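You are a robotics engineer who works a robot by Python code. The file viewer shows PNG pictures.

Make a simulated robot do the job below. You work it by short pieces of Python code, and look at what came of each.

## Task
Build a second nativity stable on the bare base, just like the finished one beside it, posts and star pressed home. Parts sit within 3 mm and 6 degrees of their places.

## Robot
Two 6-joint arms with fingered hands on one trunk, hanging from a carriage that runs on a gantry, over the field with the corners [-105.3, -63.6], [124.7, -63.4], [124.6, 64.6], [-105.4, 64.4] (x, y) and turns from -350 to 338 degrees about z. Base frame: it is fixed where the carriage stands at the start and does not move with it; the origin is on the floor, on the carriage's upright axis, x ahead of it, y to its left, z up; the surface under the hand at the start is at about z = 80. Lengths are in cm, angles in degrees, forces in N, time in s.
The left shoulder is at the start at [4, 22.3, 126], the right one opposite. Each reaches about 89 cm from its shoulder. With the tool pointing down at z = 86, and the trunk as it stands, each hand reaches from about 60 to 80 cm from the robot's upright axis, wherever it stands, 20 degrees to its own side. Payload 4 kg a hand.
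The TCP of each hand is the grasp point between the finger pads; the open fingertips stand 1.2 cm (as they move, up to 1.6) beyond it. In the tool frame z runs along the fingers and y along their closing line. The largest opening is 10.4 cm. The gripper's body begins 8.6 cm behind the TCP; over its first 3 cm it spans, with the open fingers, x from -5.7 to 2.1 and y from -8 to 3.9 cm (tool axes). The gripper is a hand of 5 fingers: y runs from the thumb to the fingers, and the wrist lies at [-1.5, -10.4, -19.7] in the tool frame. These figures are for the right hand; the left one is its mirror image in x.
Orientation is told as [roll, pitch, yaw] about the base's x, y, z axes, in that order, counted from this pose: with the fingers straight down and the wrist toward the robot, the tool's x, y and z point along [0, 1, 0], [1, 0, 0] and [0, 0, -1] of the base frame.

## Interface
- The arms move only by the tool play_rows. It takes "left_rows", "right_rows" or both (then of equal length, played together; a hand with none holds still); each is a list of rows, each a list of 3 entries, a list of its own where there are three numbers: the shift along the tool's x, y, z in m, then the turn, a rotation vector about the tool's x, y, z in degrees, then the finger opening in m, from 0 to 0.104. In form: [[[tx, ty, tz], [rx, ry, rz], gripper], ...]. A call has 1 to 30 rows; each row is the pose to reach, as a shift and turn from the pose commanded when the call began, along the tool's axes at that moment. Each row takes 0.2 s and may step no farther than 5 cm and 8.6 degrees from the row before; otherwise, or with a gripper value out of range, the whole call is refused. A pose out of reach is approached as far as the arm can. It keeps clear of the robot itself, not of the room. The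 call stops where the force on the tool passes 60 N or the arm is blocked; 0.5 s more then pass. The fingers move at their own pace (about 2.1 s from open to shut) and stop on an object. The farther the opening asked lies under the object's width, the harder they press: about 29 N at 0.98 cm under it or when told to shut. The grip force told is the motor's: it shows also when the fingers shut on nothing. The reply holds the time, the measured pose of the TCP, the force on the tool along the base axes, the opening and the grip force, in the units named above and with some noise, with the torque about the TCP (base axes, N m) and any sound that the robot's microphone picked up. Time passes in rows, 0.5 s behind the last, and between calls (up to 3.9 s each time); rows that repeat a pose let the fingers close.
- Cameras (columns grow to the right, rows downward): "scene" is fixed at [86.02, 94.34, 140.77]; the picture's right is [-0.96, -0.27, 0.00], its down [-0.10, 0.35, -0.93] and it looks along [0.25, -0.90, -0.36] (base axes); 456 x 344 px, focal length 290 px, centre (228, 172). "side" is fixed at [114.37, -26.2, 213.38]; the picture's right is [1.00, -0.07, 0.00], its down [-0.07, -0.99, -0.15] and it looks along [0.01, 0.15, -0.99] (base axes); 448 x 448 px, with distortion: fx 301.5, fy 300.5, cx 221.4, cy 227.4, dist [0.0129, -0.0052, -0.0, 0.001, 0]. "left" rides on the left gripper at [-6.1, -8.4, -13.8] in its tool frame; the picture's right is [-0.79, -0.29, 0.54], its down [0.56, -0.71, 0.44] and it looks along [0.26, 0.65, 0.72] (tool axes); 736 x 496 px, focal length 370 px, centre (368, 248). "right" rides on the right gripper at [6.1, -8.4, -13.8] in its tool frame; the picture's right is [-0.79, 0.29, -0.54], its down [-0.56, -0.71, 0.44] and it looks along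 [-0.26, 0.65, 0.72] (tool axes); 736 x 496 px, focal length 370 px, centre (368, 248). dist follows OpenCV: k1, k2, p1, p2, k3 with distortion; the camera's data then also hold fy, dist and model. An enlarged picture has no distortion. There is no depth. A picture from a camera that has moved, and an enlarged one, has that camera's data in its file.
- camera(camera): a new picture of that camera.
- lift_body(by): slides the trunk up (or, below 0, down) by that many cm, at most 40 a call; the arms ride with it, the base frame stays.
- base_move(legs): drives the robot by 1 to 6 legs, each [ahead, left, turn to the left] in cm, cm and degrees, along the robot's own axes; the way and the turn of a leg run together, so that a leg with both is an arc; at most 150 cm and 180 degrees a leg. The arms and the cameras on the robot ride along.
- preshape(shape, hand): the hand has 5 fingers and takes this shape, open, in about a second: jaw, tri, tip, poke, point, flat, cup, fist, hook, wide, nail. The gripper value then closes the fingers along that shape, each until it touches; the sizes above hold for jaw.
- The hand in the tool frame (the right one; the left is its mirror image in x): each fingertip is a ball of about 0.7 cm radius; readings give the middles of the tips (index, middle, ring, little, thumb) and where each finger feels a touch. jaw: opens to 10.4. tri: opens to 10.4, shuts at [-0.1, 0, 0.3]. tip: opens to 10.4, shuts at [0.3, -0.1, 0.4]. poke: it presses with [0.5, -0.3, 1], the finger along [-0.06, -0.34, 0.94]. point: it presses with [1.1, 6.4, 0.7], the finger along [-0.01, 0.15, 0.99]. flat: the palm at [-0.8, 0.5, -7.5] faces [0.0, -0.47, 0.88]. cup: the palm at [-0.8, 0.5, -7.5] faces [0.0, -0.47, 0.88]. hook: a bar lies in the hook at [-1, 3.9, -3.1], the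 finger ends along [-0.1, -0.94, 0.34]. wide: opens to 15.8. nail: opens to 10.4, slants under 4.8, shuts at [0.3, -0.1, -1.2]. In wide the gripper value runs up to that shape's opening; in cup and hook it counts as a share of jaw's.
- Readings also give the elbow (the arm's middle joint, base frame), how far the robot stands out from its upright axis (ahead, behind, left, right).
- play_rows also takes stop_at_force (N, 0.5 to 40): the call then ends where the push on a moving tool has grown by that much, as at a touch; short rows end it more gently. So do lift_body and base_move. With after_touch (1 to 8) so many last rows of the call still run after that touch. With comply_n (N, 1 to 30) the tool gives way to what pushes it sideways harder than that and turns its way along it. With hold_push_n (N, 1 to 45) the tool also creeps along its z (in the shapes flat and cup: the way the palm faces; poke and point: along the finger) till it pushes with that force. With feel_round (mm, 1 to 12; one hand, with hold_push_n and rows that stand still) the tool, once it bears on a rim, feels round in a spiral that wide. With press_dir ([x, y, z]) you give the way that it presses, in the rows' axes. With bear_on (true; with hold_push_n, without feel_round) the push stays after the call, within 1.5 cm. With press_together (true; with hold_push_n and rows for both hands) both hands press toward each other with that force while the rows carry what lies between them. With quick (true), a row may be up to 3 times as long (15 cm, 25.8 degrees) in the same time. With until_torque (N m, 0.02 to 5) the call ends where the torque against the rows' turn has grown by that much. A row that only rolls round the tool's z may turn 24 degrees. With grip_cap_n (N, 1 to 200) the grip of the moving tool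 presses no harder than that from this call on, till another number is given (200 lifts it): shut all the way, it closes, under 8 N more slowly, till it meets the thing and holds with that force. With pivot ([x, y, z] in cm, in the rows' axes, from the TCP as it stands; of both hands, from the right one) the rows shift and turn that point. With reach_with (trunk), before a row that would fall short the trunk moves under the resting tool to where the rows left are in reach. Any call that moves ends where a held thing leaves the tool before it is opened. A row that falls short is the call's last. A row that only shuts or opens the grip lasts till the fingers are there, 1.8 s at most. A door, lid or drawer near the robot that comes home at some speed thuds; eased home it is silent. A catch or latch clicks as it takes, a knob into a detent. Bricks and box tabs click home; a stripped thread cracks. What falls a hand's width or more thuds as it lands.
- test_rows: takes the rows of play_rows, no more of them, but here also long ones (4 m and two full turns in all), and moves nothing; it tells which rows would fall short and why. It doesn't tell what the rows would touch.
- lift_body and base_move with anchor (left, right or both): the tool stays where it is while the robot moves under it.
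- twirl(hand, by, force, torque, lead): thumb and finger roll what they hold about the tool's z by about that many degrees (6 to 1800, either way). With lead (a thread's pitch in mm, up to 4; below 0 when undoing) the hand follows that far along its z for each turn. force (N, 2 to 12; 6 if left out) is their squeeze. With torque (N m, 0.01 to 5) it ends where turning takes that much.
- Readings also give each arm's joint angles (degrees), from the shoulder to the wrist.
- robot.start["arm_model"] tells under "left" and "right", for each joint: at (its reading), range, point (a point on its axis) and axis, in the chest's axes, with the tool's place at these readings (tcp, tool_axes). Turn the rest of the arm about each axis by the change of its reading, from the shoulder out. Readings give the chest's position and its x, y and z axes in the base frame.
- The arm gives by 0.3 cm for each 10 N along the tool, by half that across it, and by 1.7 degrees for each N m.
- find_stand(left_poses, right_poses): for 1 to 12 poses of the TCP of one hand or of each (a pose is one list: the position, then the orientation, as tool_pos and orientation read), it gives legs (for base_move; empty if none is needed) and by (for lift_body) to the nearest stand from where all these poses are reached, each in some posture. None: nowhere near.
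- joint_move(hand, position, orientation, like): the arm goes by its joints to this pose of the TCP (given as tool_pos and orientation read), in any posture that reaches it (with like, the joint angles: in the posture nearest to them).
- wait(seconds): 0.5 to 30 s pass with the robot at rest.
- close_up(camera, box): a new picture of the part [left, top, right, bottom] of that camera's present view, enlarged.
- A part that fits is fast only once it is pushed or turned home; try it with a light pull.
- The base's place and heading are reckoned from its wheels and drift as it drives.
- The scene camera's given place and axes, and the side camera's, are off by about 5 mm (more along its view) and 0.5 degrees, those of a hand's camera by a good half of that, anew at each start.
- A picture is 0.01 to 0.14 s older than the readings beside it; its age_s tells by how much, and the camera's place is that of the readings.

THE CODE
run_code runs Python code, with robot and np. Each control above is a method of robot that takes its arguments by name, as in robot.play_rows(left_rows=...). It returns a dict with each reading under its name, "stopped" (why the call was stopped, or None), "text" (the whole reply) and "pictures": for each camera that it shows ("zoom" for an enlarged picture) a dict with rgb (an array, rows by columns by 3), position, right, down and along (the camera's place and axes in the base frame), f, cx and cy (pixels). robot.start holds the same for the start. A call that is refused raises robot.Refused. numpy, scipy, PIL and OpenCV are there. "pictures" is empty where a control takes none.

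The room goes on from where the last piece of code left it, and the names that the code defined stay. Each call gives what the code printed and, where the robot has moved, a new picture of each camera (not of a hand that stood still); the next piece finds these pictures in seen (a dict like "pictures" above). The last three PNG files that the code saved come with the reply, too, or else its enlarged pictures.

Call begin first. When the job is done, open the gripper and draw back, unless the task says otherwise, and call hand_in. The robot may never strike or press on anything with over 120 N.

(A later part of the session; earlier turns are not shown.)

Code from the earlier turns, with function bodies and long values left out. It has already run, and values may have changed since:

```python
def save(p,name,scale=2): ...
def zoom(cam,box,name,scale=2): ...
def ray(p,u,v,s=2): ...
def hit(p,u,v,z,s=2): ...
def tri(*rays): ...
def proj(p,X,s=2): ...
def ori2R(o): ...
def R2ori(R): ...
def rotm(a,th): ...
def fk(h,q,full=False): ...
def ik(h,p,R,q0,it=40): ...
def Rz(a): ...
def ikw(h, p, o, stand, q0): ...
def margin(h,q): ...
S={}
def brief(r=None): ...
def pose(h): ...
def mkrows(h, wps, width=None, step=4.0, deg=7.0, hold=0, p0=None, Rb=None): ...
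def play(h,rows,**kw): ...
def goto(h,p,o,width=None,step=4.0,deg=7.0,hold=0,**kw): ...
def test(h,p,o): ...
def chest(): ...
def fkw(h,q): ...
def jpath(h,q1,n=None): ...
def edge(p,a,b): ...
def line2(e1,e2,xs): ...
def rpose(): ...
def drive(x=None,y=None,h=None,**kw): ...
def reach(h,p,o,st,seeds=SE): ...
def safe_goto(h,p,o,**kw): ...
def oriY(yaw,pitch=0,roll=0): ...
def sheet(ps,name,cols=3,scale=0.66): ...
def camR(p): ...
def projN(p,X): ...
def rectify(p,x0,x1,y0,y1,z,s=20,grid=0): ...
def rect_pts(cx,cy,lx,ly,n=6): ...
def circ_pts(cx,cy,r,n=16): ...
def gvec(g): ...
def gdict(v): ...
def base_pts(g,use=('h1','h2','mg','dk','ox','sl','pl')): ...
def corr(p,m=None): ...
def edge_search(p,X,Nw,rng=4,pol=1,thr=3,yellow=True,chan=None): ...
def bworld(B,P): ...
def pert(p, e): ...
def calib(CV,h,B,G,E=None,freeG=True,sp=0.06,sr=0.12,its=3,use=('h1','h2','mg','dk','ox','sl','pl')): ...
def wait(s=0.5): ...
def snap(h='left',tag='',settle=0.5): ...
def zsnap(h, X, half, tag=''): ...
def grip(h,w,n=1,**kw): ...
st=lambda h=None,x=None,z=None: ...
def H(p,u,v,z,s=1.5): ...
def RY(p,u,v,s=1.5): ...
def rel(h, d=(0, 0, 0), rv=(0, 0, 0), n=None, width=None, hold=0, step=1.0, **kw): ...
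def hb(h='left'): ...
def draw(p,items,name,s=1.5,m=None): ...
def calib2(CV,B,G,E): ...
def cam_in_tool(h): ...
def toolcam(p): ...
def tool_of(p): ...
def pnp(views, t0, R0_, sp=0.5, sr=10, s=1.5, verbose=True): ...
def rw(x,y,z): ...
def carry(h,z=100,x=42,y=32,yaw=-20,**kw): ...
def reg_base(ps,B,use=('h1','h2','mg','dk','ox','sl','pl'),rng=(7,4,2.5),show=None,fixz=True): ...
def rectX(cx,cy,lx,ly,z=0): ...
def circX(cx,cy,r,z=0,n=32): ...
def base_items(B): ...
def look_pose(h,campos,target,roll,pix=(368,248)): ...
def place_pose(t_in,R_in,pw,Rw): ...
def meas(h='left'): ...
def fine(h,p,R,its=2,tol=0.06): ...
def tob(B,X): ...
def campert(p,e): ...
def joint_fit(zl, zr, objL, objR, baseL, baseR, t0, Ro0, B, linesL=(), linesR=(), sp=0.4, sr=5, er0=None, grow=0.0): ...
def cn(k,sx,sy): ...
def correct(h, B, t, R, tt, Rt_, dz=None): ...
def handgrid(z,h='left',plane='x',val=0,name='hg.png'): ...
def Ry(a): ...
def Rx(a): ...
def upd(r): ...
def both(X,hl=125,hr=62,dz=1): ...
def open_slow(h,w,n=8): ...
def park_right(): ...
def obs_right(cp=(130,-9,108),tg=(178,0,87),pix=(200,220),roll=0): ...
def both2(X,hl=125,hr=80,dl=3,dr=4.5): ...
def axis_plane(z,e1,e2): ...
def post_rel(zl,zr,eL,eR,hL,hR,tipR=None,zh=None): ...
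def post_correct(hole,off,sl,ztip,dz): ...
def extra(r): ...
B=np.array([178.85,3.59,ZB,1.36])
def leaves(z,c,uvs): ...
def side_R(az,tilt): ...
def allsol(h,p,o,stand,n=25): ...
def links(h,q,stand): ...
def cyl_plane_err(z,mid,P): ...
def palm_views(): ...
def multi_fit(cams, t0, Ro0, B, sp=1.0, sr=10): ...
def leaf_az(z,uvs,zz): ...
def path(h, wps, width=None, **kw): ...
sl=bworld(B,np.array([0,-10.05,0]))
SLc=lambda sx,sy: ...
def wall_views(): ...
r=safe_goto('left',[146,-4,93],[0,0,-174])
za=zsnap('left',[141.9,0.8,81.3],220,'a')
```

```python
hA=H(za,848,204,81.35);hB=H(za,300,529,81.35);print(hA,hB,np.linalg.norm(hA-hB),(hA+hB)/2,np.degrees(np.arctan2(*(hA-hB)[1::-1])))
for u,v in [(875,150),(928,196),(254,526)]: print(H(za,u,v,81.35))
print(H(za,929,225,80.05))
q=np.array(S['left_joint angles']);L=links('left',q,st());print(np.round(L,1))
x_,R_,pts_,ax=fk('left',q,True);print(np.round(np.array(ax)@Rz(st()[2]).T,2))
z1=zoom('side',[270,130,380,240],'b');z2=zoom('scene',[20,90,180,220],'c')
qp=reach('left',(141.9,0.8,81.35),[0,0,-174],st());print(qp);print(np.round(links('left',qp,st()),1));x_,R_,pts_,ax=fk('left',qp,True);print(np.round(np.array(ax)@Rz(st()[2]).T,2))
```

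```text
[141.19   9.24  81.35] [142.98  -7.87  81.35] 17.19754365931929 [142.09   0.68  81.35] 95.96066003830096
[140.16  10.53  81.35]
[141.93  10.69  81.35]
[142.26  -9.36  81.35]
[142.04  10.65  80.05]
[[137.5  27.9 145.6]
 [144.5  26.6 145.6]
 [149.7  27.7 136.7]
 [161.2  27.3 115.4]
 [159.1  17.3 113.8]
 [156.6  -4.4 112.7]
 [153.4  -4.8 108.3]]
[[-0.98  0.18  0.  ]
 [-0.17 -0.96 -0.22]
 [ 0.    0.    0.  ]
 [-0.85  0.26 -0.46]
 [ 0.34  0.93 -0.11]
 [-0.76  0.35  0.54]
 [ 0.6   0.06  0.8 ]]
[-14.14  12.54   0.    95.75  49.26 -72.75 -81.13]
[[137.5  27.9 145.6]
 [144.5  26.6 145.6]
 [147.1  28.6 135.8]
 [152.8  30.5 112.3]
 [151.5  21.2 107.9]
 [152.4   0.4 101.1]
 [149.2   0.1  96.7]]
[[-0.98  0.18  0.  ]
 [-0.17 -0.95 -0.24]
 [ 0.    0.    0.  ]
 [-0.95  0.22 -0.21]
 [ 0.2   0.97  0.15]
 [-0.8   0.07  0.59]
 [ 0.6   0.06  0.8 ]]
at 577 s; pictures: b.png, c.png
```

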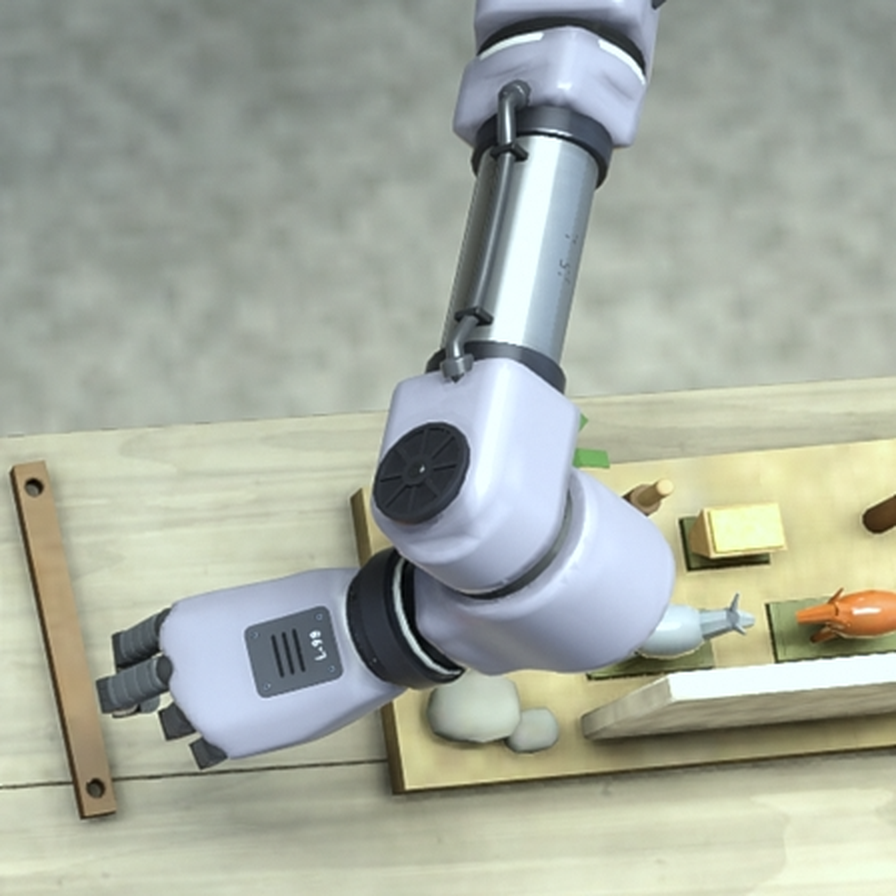

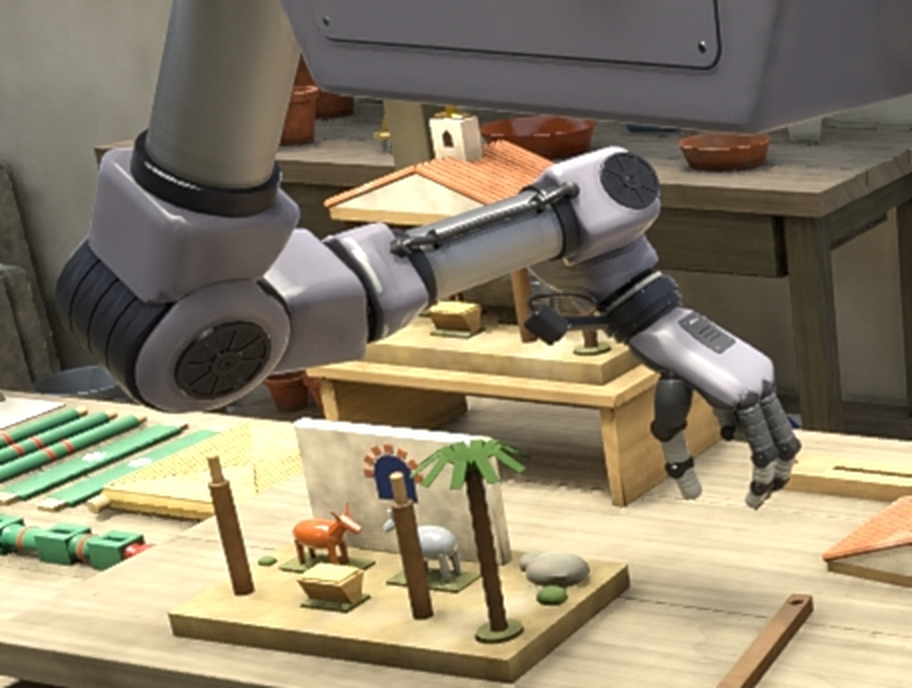

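```python
print('wrist px',projN(z1,L[-2])*2,'scale px/cm',np.linalg.norm(projN(z1,L[-2]+[1,0,0])-projN(z1,L[-2]))*2)
bc=(hA+hB)/2;byaw=95.96-270
r=safe_goto('left',[bc[0],bc[1],88],[0,0,byaw],step=1.5,stop_at_force=4,width=0.04)
fine('left',[bc[0],bc[1],85.5],ori2R([0,0,byaw]));brief()
snap();zb=zsnap('left',[141.9,0.8,81.3],300,'a');z1=zoom('side',[270,130,380,240],'b');z2=zoom('scene',[20,110,180,240],'c')
```

```text
wrist px [572.96 569.44] scale px/cm 23.663281387741833
fine err [-0.01  0.04  0.08] [-0.11  0.12 -0.38]
t 583.9 robot [123.44, 34.42, -100.4] chest [123.23, 34.48, 145.61] stopped None
left [142.13, 0.66, 85.33] [-0.1, 0.1, -173.6] F [0.8, 0.1, -0.5] w 3.88 g 0.0 q [-16.4, 15.0, 0.0, 104.8, 49.8, -76.4, -74.7]
right [108.84, -11.89, 107.7] [27.9, -19.9, -65.3] F [0.5, 0.2, -0.2] w 10.37 g 0.2 q [6.2, -6.2, 0.0, 113.1, 45.6, -82.3, -21.7]
at 584 s; pictures: scene, left, side, a.png, b.png, c.png
```

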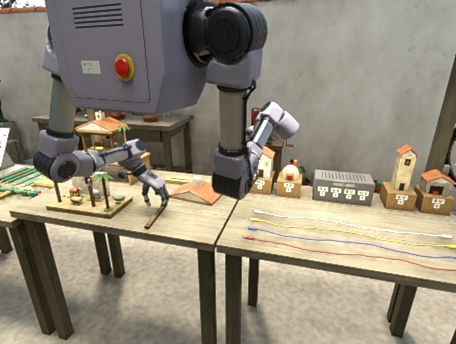

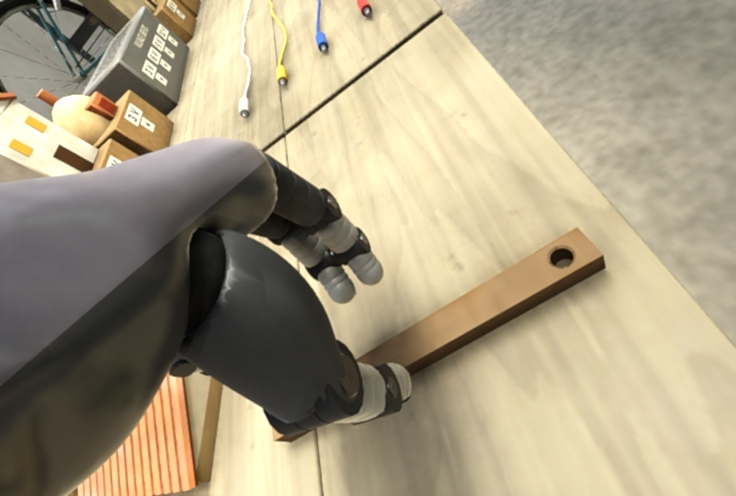

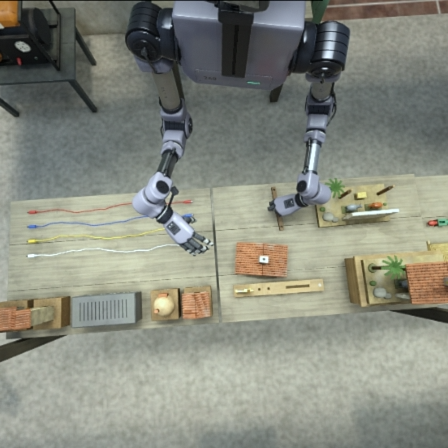

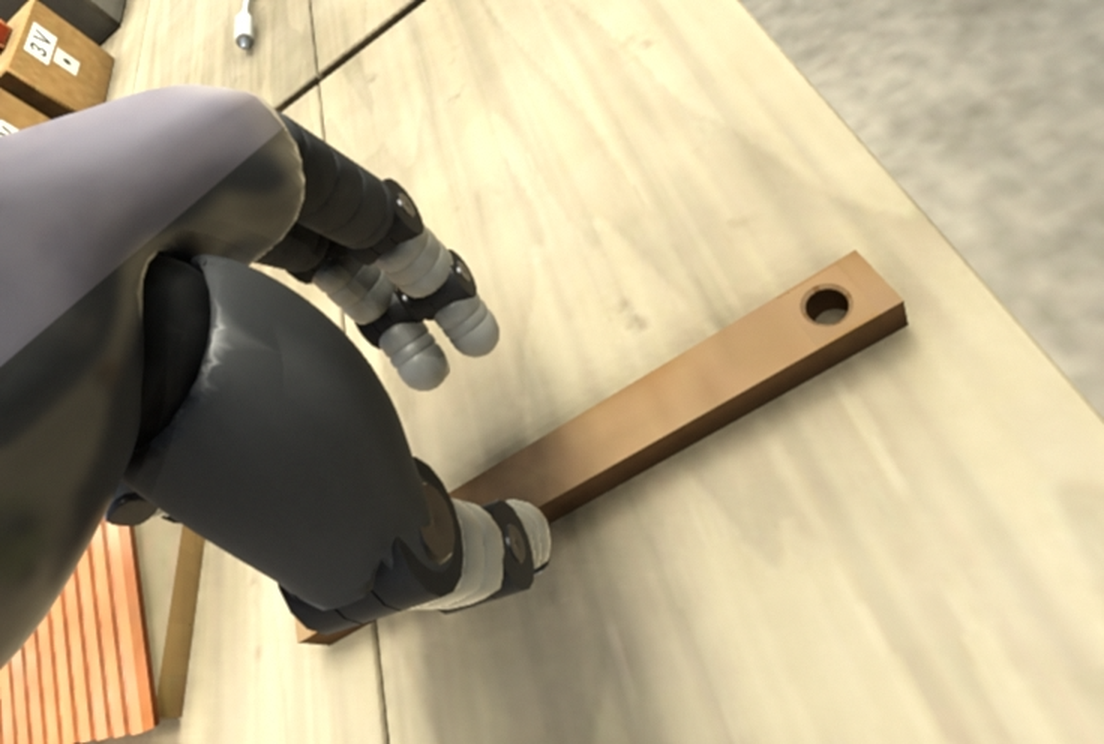

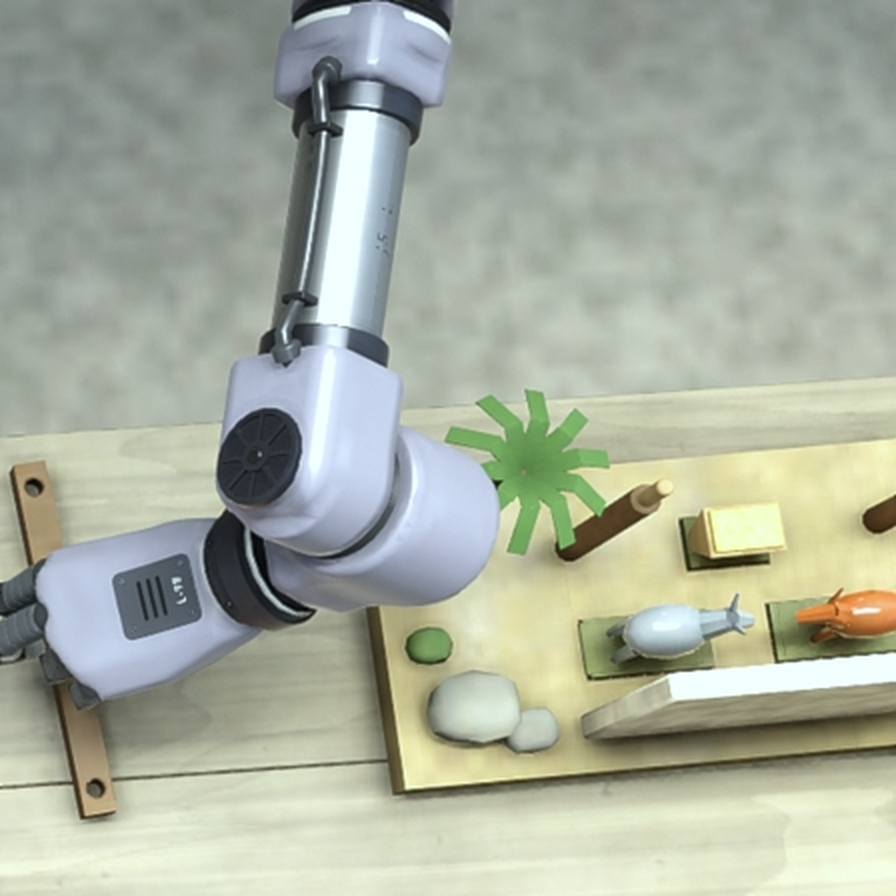

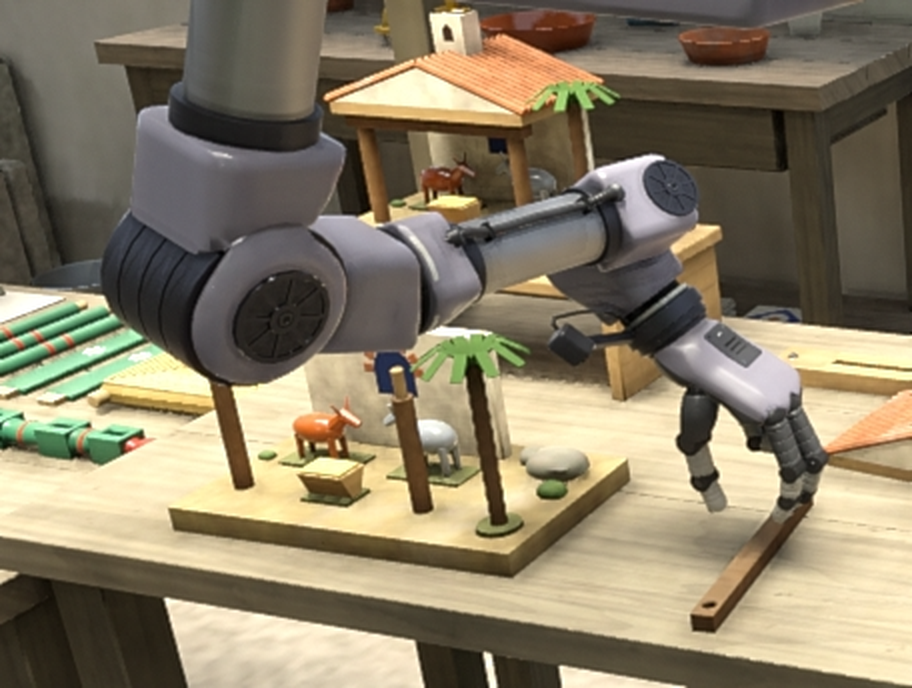

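```python
print(tri(RY(za,848,204),RY(zb,827,305)),H(zb,827,305,81.35))
for u,v in [(856,250),(904,303),(299,642),(452,492)]: print(H(zb,u,v,81.35))
print(H(zb,907,326,80.05),H(zb,329,644,80.05))
```

```text
(array([141.32,   9.16,  81.67]), [0.03, 0.03]) [141.14   9.18  81.35]
[140.1   10.48  81.35]
[141.94  10.63  81.35]
[143.93  -9.23  81.35]
[141.48  -2.67  81.35]
[141.96  10.59  80.05] [143.94  -9.16  80.05]
at 584 s; pictures: none, as the robot has not moved
```

```python
p=pose('left')[0]
r=rel('left',[141.9-p[0],0.6-p[1],82.3-p[2]],[0,0,-0.5],step=0.6,stop_at_force=3)
p=pose('left')[0];print(p)
r=rel('left',[0,0,81.42-p[2]],step=0.2,stop_at_force=2.5);brief()
r=grip('left',0.0,n=10,grip_cap_n=10);brief();r=wait(0.5);print([l for l in r['text'].split('\n') if l.startswith('left_')])
snap();zb=zsnap('left',[141.9,0.8,81.3],300,'a');z2=zoom('scene',[125,175,195,235],'c')
```

```text
[141.96   0.68  82.42]
t 587.5 robot [123.44, 34.42, -100.4] chest [123.23, 34.48, 145.61] stopped None
left [141.72, 0.74, 81.38] [0.0, 0.0, -174.3] F [-0.8, -0.1, 0.8] w 3.88 g 0.1 q [-13.9, 12.5, 0.0, 95.7, 49.1, -73.2, -81.1]
right [108.84, -11.89, 107.7] [27.9, -19.9, -65.3] F [0.2, -0.1, -0.1] w 10.37 g 0.1 q [6.2, -6.2, 0.0, 113.1, 45.6, -82.3, -21.7]
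t 590.8 robot [123.44, 34.42, -100.4] chest [123.23, 34.48, 145.61] stopped None
left [141.73, 0.77, 81.38] [-0.1, 0.0, -174.3] F [0.0, -0.5, 0.2] w 1.43 g 9.8 q [-13.9, 12.5, 0.0, 95.8, 49.1, -73.2, -81.1]
right [108.84, -11.89, 107.7] [27.9, -19.9, -65.3] F [1.4, 0.3, -0.4] w 10.37 g 0.0 q [6.2, -6.2, 0.0, 113.1, 45.6, -82.3, -21.7]
['left_tool_pos: [141.72, 0.77, 81.38]', 'left_orientation: [-0.1, 0.0, -174.3]', 'left_wrist_force: [0.3, -0.4, -0.4]', 'left_mean force: [0.33, 0.2, 0.32]', 'left_torque: [0.05, 0.0, -0.01]', 'left_width: 1.43', 'left_grip_force: 10.0', 'left_shape: tri', 'left_fingertips: [[-0.7, 1.43, 0.32], [0.96, 1.41, 0.33], [2.71, -0.46, -6.64], [4.31, -0.65, -7.17], [0.04, -1.38, 0.32]]', 'left_touch: [[-0.64, 0.85, 0.41], [1.04, 0.89, 0.33], -, -, [-0.04, -0.94, 0.31]]', 'left_joint angles: [-13.9, 12.5, 0.0, 95.8, 49.1, -73.2, -81.1]', 'left_elbow: [152.78, 30.3, 112.38]']
at 592 s; pictures: scene, left, side, a.png, c.png
```

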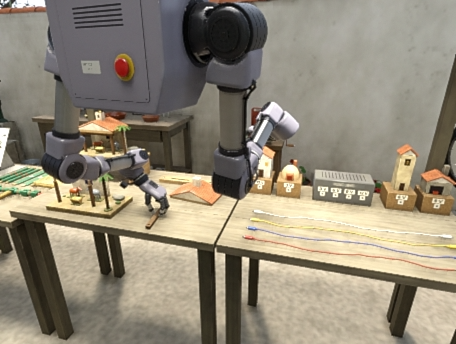

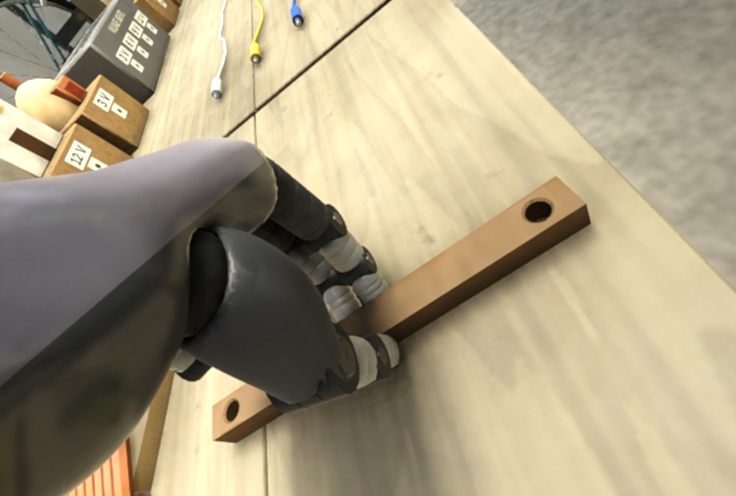

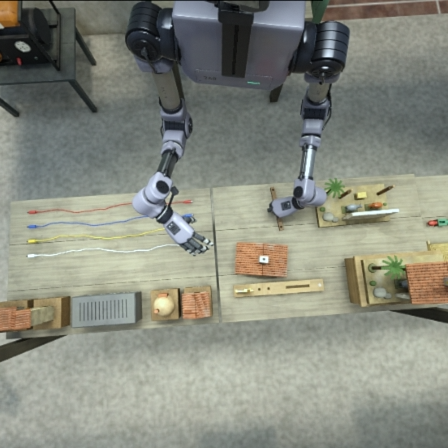

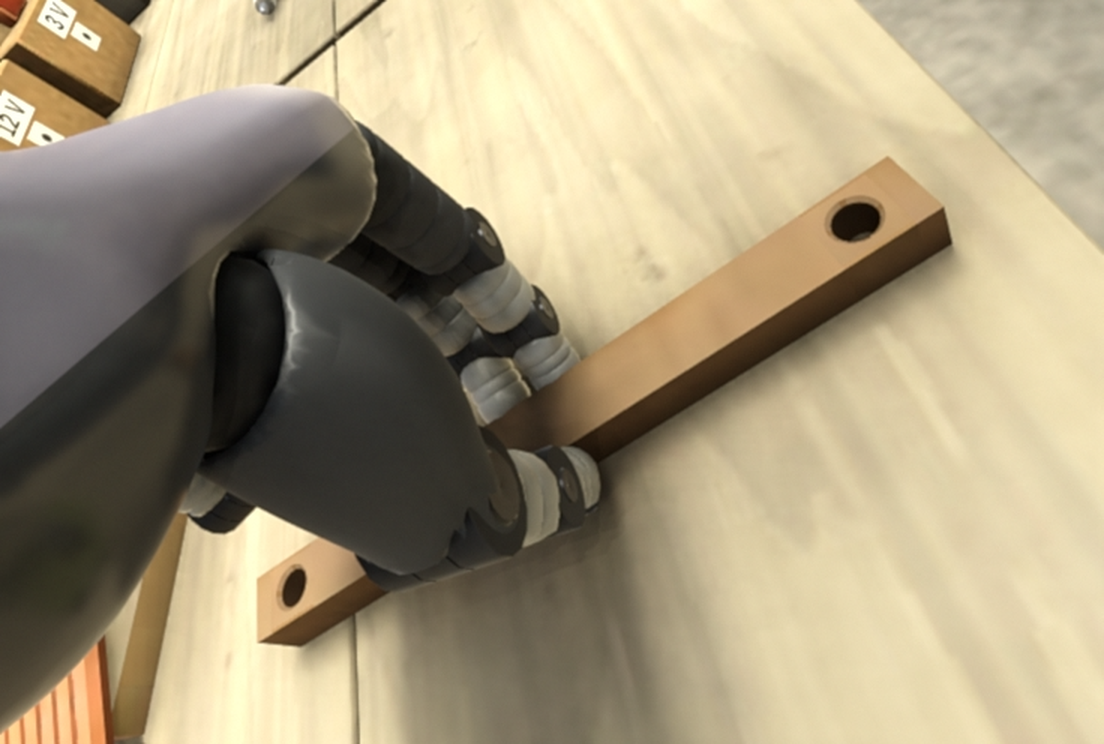

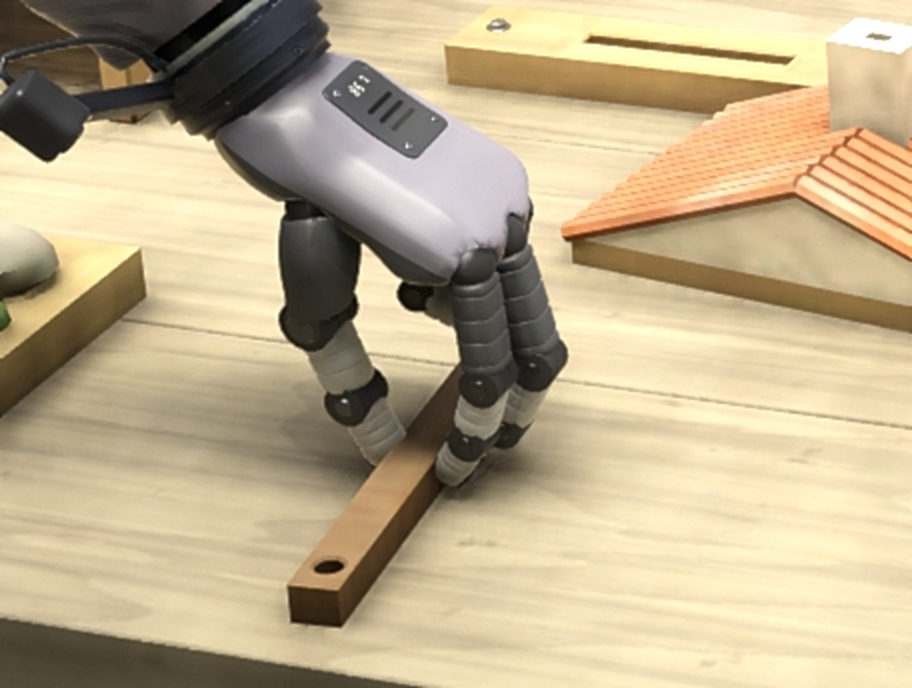

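```python
h1=H(zb,856,219,81.35);h2=H(zb,293,586,81.35);print(h1,h2,np.linalg.norm(h1-h2),(h1+h2)/2,np.degrees(np.arctan2(*(h1-h2)[1::-1])))
cs=[H(zb,u,v,81.35) for u,v in [(888,156),(944,208),(258,578),(258,642)]];print(np.round(cs,2));print(H(zb,951,244,80.05),H(zb,301,645,80.05))
r=rel('left',[0,0,3],step=0.5)
r=safe_goto('left',[143,-3,92],[0,0,-172],step=1.5);brief()
snap();zb2=zsnap('left',pose('left')[0],300,'a')
```

```text
[140.77   9.06  81.35] [142.77  -8.18  81.35] 17.36126207345878 [141.77   0.44  81.35] 96.60072209526186
[[139.72  10.32  81.35]
 [141.52  10.52  81.35]
 [142.06  -9.67  81.35]
 [143.82  -9.53  81.35]]
[141.62  10.46  80.05] [143.89  -9.32  80.05]
t 595.0 robot [123.44, 34.42, -100.4] chest [123.23, 34.5, 145.61] stopped None
left [143.02, -2.73, 92.27] [0.2, 0.0, -172.0] F [0.0, 0.0, -0.6] w 1.43 g 9.6 q [-13.8, 21.4, 0.0, 113.4, 54.0, -80.9, -63.7]
right [108.83, -11.87, 107.69] [27.9, -19.9, -65.3] F [-0.3, 0.4, 0.2] w 10.37 g 0.0 q [6.2, -6.2, 0.0, 113.1, 45.6, -82.3, -21.7]
at 595 s; pictures: scene, left, side, a.png
```

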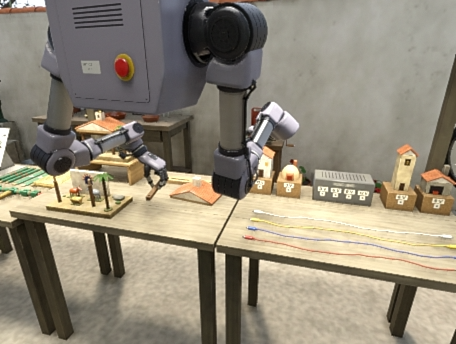

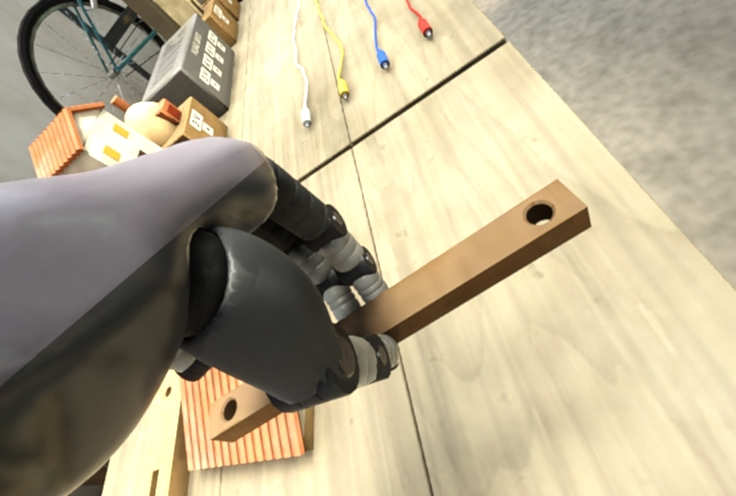

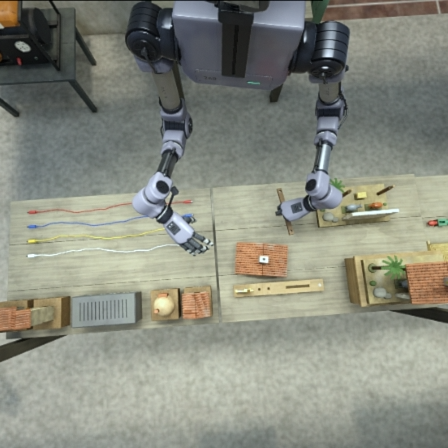

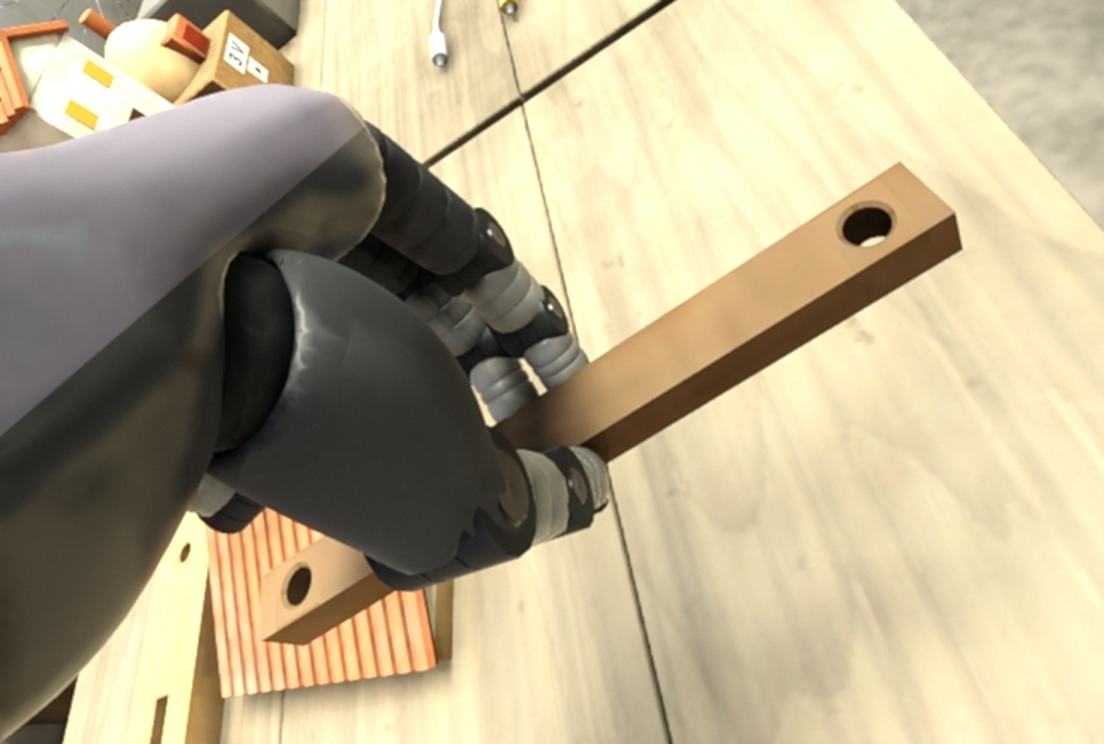

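```python
r=safe_goto('left',[145,-14,104],[0,0,-140],step=2,deg=5)
r=safe_goto('left',[148,-17,106],[0,0,-116],step=2,deg=5);brief()
r=drive(h=-72);brief()
r=safe_goto('left',[178.85,3.6,103],[0,0,-88.9],step=1.5,deg=3)
r=safe_goto('left',[178.85,3.6,97.5],[0,0,-88.9],step=1.0,stop_at_force=3);brief()
def beam_views():
    snap();zl=zsnap('left',pose('left')[0]+[0,0,-1.5],270,'hl');snap('right',settle=0);zr=zsnap('right',bworld(B,np.array([0,0,12.])),75,'hr');zt=zoom('side',[325,160,415,230],'ht');zt['hand']=None;return zl,zr,zt
zl,zr,zt=beam_views()
```

```text
t 599.3 robot [123.44, 34.42, -100.4] chest [123.22, 34.48, 145.61] stopped None
left [147.9, -17.05, 105.71] [-0.2, 0.2, -115.8] F [-0.1, -0.7, -0.6] w 1.54 g 10.4 q [-0.4, 25.2, 0.0, 119.6, 29.6, -79.3, -1.9]
right [108.84, -11.81, 107.84] [27.9, -19.9, -65.3] F [-0.6, 0.0, -0.8] w 10.37 g 0.0 q [6.2, -6.2, 0.0, 113.1, 45.6, -82.3, -21.7]
drive -> [123.26  34.51 -71.78] None
t 600.9 robot [123.13, 34.2, -71.8] chest [123.26, 34.51, 145.61] stopped None
left [169.6, 0.87, 106.0] [0.0, 0.0, -87.5] F [0.2, 0.3, -0.7] w 1.29 g 9.5 q [-0.5, 25.3, 0.0, 119.6, 29.7, -79.1, -1.9]
right [132.61, -12.92, 107.83] [28.0, -19.8, -36.9] F [0.8, -0.6, 0.6] w 10.37 g 0.0 q [6.3, -6.3, 0.0, 113.1, 45.5, -82.4, -21.7]
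t 605.9 robot [123.13, 34.2, -71.7] chest [123.23, 34.48, 145.61] stopped None
left [178.86, 3.29, 97.34] [0.1, -0.3, -89.0] F [-0.3, 0.4, -1.0] w 1.28 g 9.4 q [-3.1, 36.4, 0.0, 99.7, 44.6, -58.2, -13.5]
right [132.58, -12.95, 107.85] [28.0, -19.9, -36.9] F [0.3, 0.1, 0.1] w 10.37 g 0.1 q [6.2, -6.2, 0.0, 113.1, 45.6, -82.3, -21.7]
at 606 s; pictures: scene, right, left, side, hl.png, hr.png, ht.png
```

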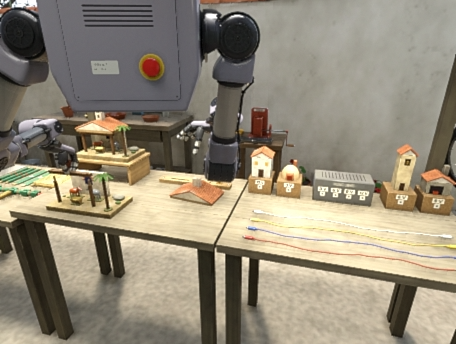

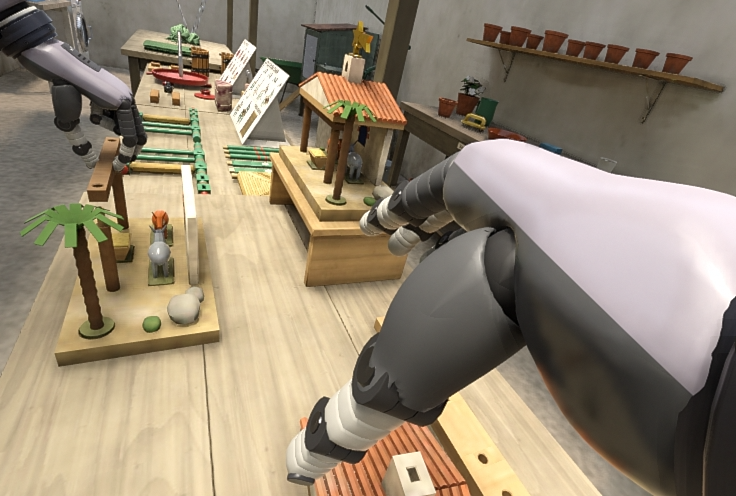

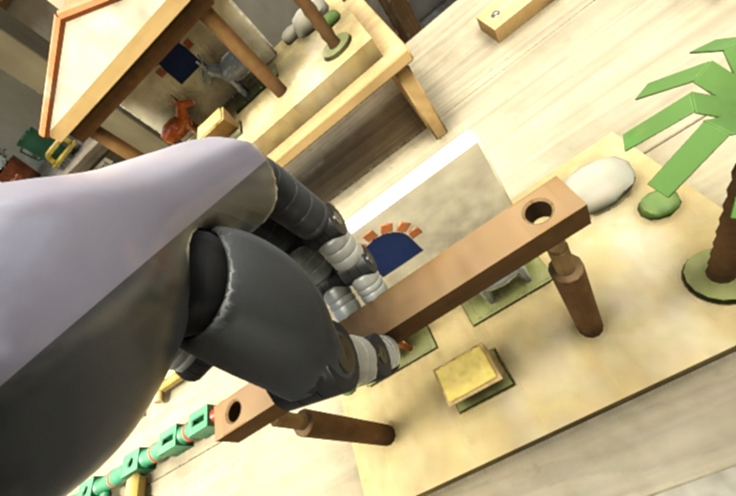

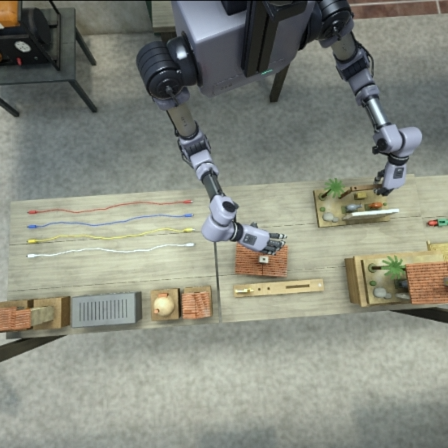

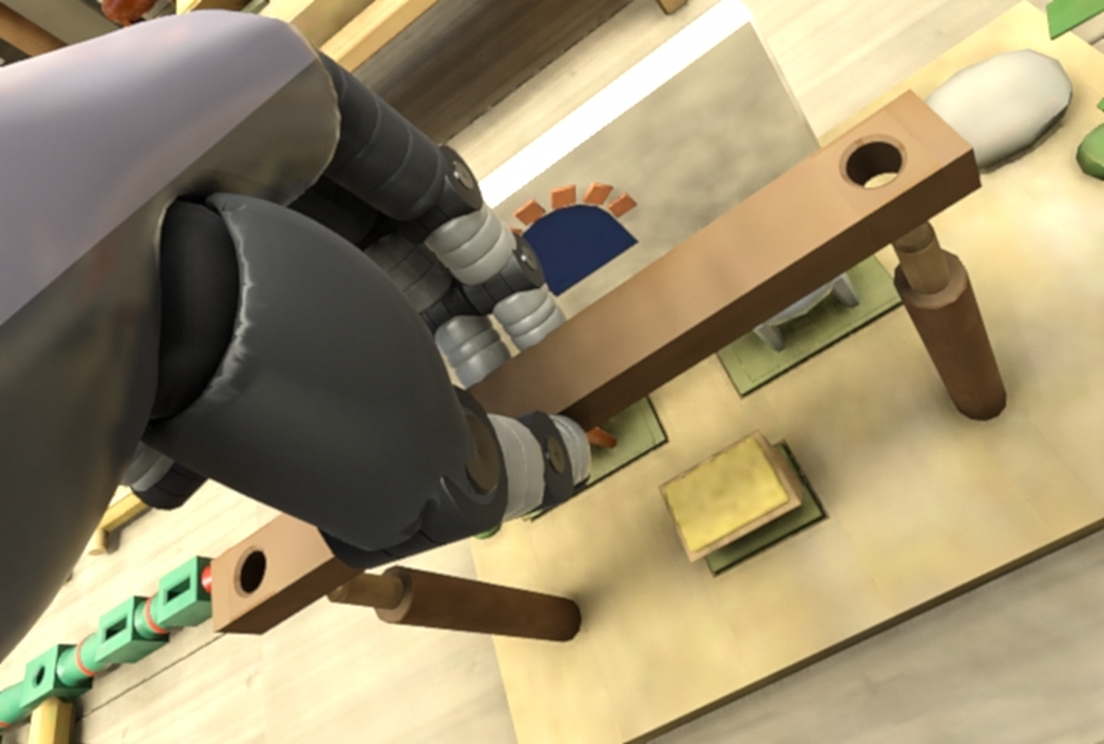

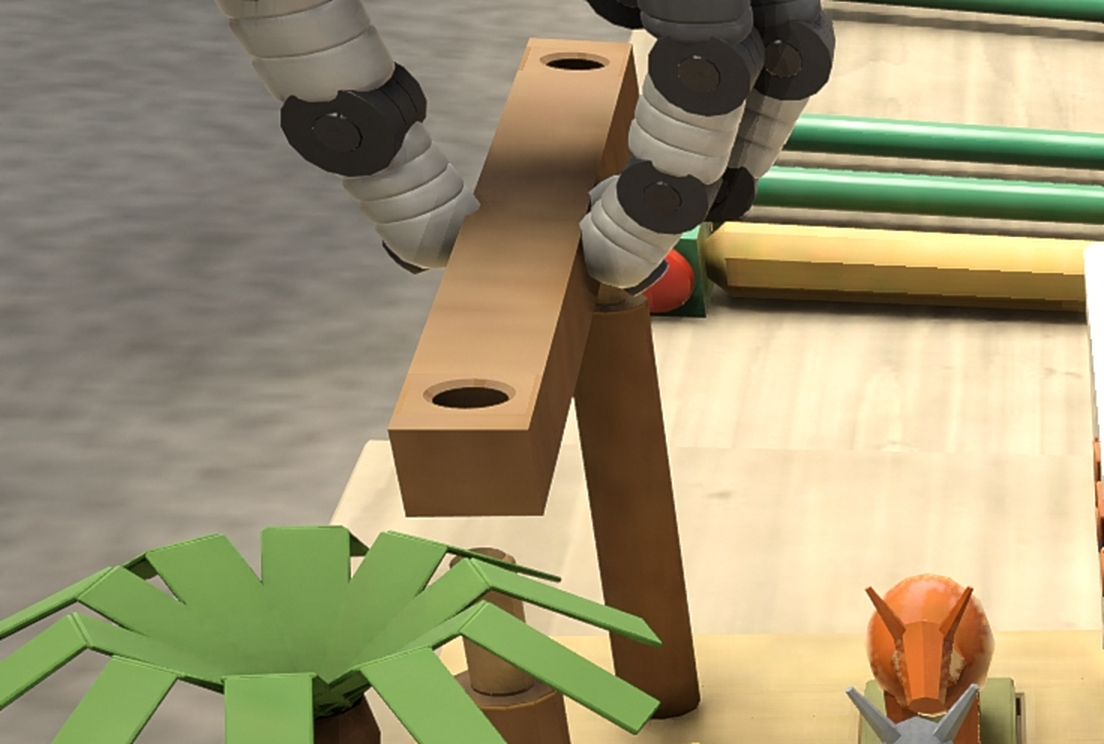

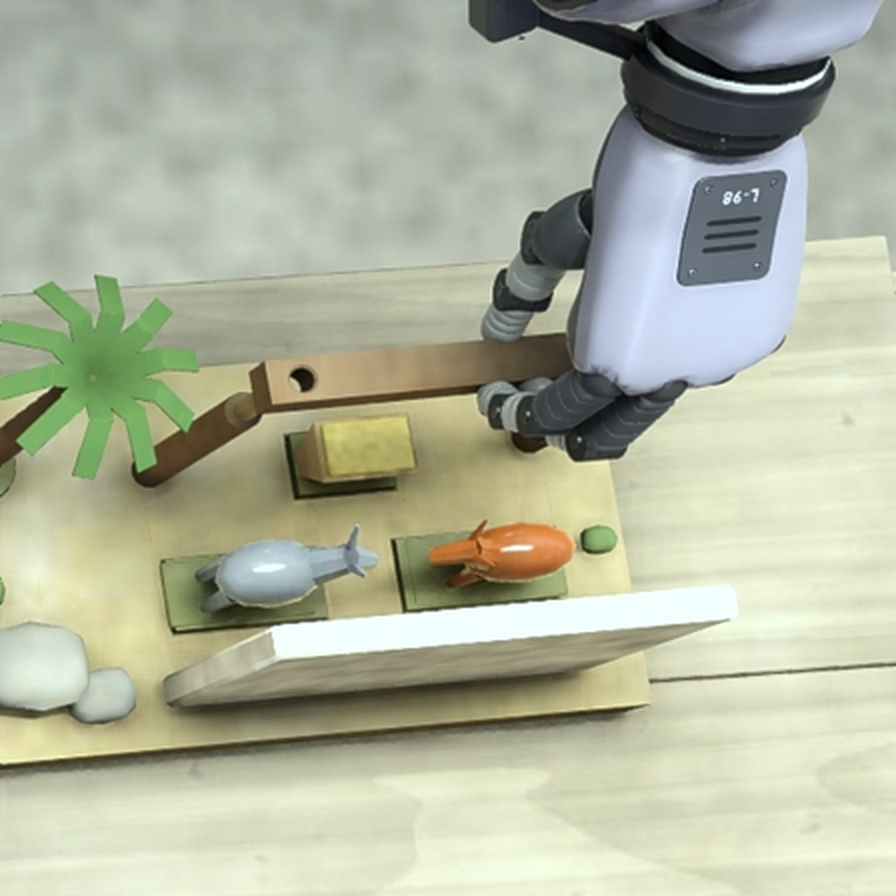

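```python
for cp in [(128,-22,108),(130,-20,106),(126,-18,104),(126,-24,110),(132,-18,108)]:
    pR,RR=look_pose('right',np.array(cp,float),(178,3,92),0,pix=(200,220));print(cp,np.round(pR,1),np.round(R2ori(RR),0),test('right',pR,RR)[:150].replace('\n',' '))
```

```text
(128, -22, 108) [143.  -21.9  99.5] [ 36. -30. -12.] right hand would fall short: row 2 (row 2: the arm is stretched; short by 2.0 cm and 4.0 degrees; the last pose is in reach with the trunk moved by -2
(130, -20, 106) [145.1 -20.1  97.8] [ 37. -31. -14.] right hand would fall short: row 2 (row 2: the arm is stretched; short by 2.3 cm and 4.0 degrees; the last pose is in reach with the trunk moved by -2
(126, -18, 104) [141.4 -18.9  96.4] [ 39. -33. -18.] right hand would fall short: row 2 (row 2: the arm is stretched; short by 1.1 cm and 2.0 degrees; the last pose is in reach with the trunk moved by -1
(126, -24, 110) [140.8 -23.8 101.2] [ 35. -29. -11.] right hand would fall short: row 2 (row 2: the arm is stretched; short by 1.9 cm and 4.0 degrees; the last pose is in reach with the trunk moved by -2
(132, -18, 108) [146.8 -18.5  99.1] [ 35. -29. -14.] right hand would fall short: row 2 (row 2: the arm is stretched; short by 0.8 cm and 1.0 degrees; the last pose is in reach with the trunk moved by -1
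at 606 s; pictures: scene, side
```

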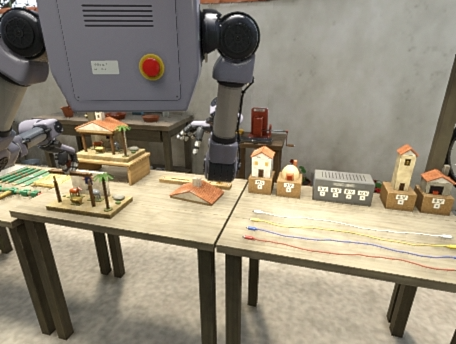

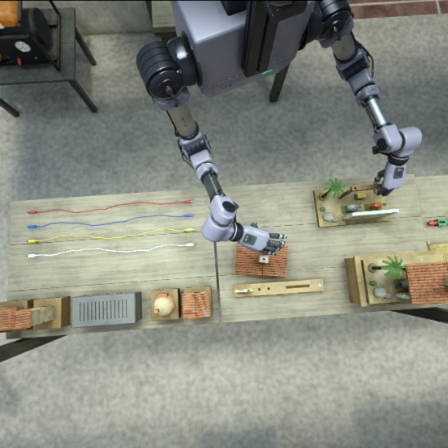

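```python
best=None
for cp in [(128,-20,108),(126,-18,106),(124,-20,108),(122,-18,104)]:
  for pix in [(100,200),(100,130)]:
    pR,RR=look_pose('right',np.array(cp,float),(178,3,92),0,pix=pix);tt=test('right',pR,RR);print(cp,pix,np.round(pR,1),np.round(R2ori(RR),0),tt[:110].replace('\n',' '))
    if best is None and 'every row' in tt: best=(cp,pix)
print(best)
```

```text
(128, -20, 108) (100, 200) [142.4 -23.8  99.3] [ 31. -30. -23.] every row is in reach right fingertips at the last pose, as now bent (base frame): [[147.3, -24.8, 102.5], [14
(128, -20, 108) (100, 130) [140.9 -24.1  97.3] [ 26. -22. -21.] every row is in reach right fingertips at the last pose, as now bent (base frame): [[146.2, -25.0, 99.7], [146
(126, -18, 106) (100, 200) [140.5 -22.4  97.8] [ 33. -31. -26.] every row is in reach right fingertips at the last pose, as now bent (base frame): [[145.3, -23.6, 101.1], [14
(126, -18, 106) (100, 130) [139.1 -22.5  95.7] [ 28. -24. -24.] every row is in reach right fingertips at the last pose, as now bent (base frame): [[144.3, -23.7, 98.2], [144
(124, -20, 108) (100, 200) [138.4 -24.2  99.5] [ 32. -31. -25.] every row is in reach right fingertips at the last pose, as now bent (base frame): [[143.3, -25.3, 102.8], [14
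(124, -20, 108) (100, 130) [136.9 -24.3  97.5] [ 27. -23. -23.] every row is in reach right fingertips at the last pose, as now bent (base frame): [[142.2, -25.4, 99.9], [142
(122, -18, 104) (100, 200) [136.7 -22.6  96.3] [ 35. -33. -29.] every row is in reach right fingertips at the last pose, as now bent (base frame): [[141.3, -24.0, 99.8], [141
(122, -18, 104) (100, 130) [135.4 -22.7  94.2] [ 30. -26. -27.] every row is in reach right fingertips at the last pose, as now bent (base frame): [[140.4, -24.0, 96.9], [140
((128, -20, 108), (100, 200))
at 606 s; pictures: scene, side
```

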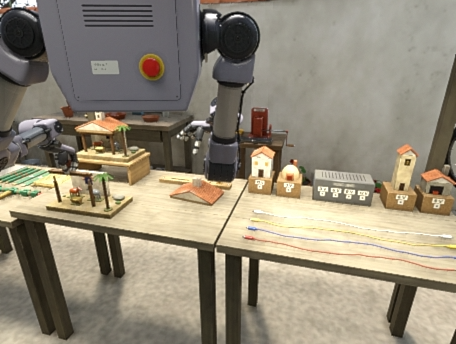

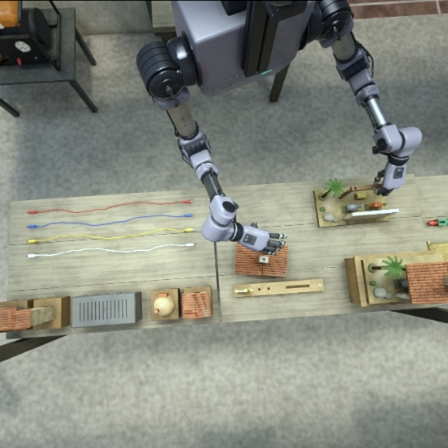

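```python
r=obs_right(cp=(128,-20,108),tg=(178,3,92),pix=(100,200));brief()
def beam_views():
    snap();zl=zsnap('left',pose('left')[0]+[0,0,-1.5],270,'hl');snap('right',settle=0);zr=zsnap('right',bworld(B,np.array([-2,0,9.])),100,'hr');zt=zoom('side',[325,160,415,230],'ht');zt['hand']=None;return zl,zr,zt
zl,zr,zt=beam_views()
```

```text
t 608.3 robot [123.13, 34.21, -71.7] chest [123.22, 34.51, 145.61] stopped None
left [178.85, 3.27, 97.34] [0.1, -0.3, -89.0] F [0.8, 0.2, -0.4] w 1.28 g 9.9 q [-3.0, 36.3, 0.0, 99.6, 44.5, -58.3, -13.6]
right [142.46, -23.99, 99.15] [31.1, -29.7, -22.7] F [-0.5, -0.7, 0.2] w 10.37 g 0.0 q [48.7, -3.0, 0.0, 25.5, 75.4, -68.6, -72.6]
at 609 s; pictures: scene, right, side, hl.png, hr.png, ht.png
```

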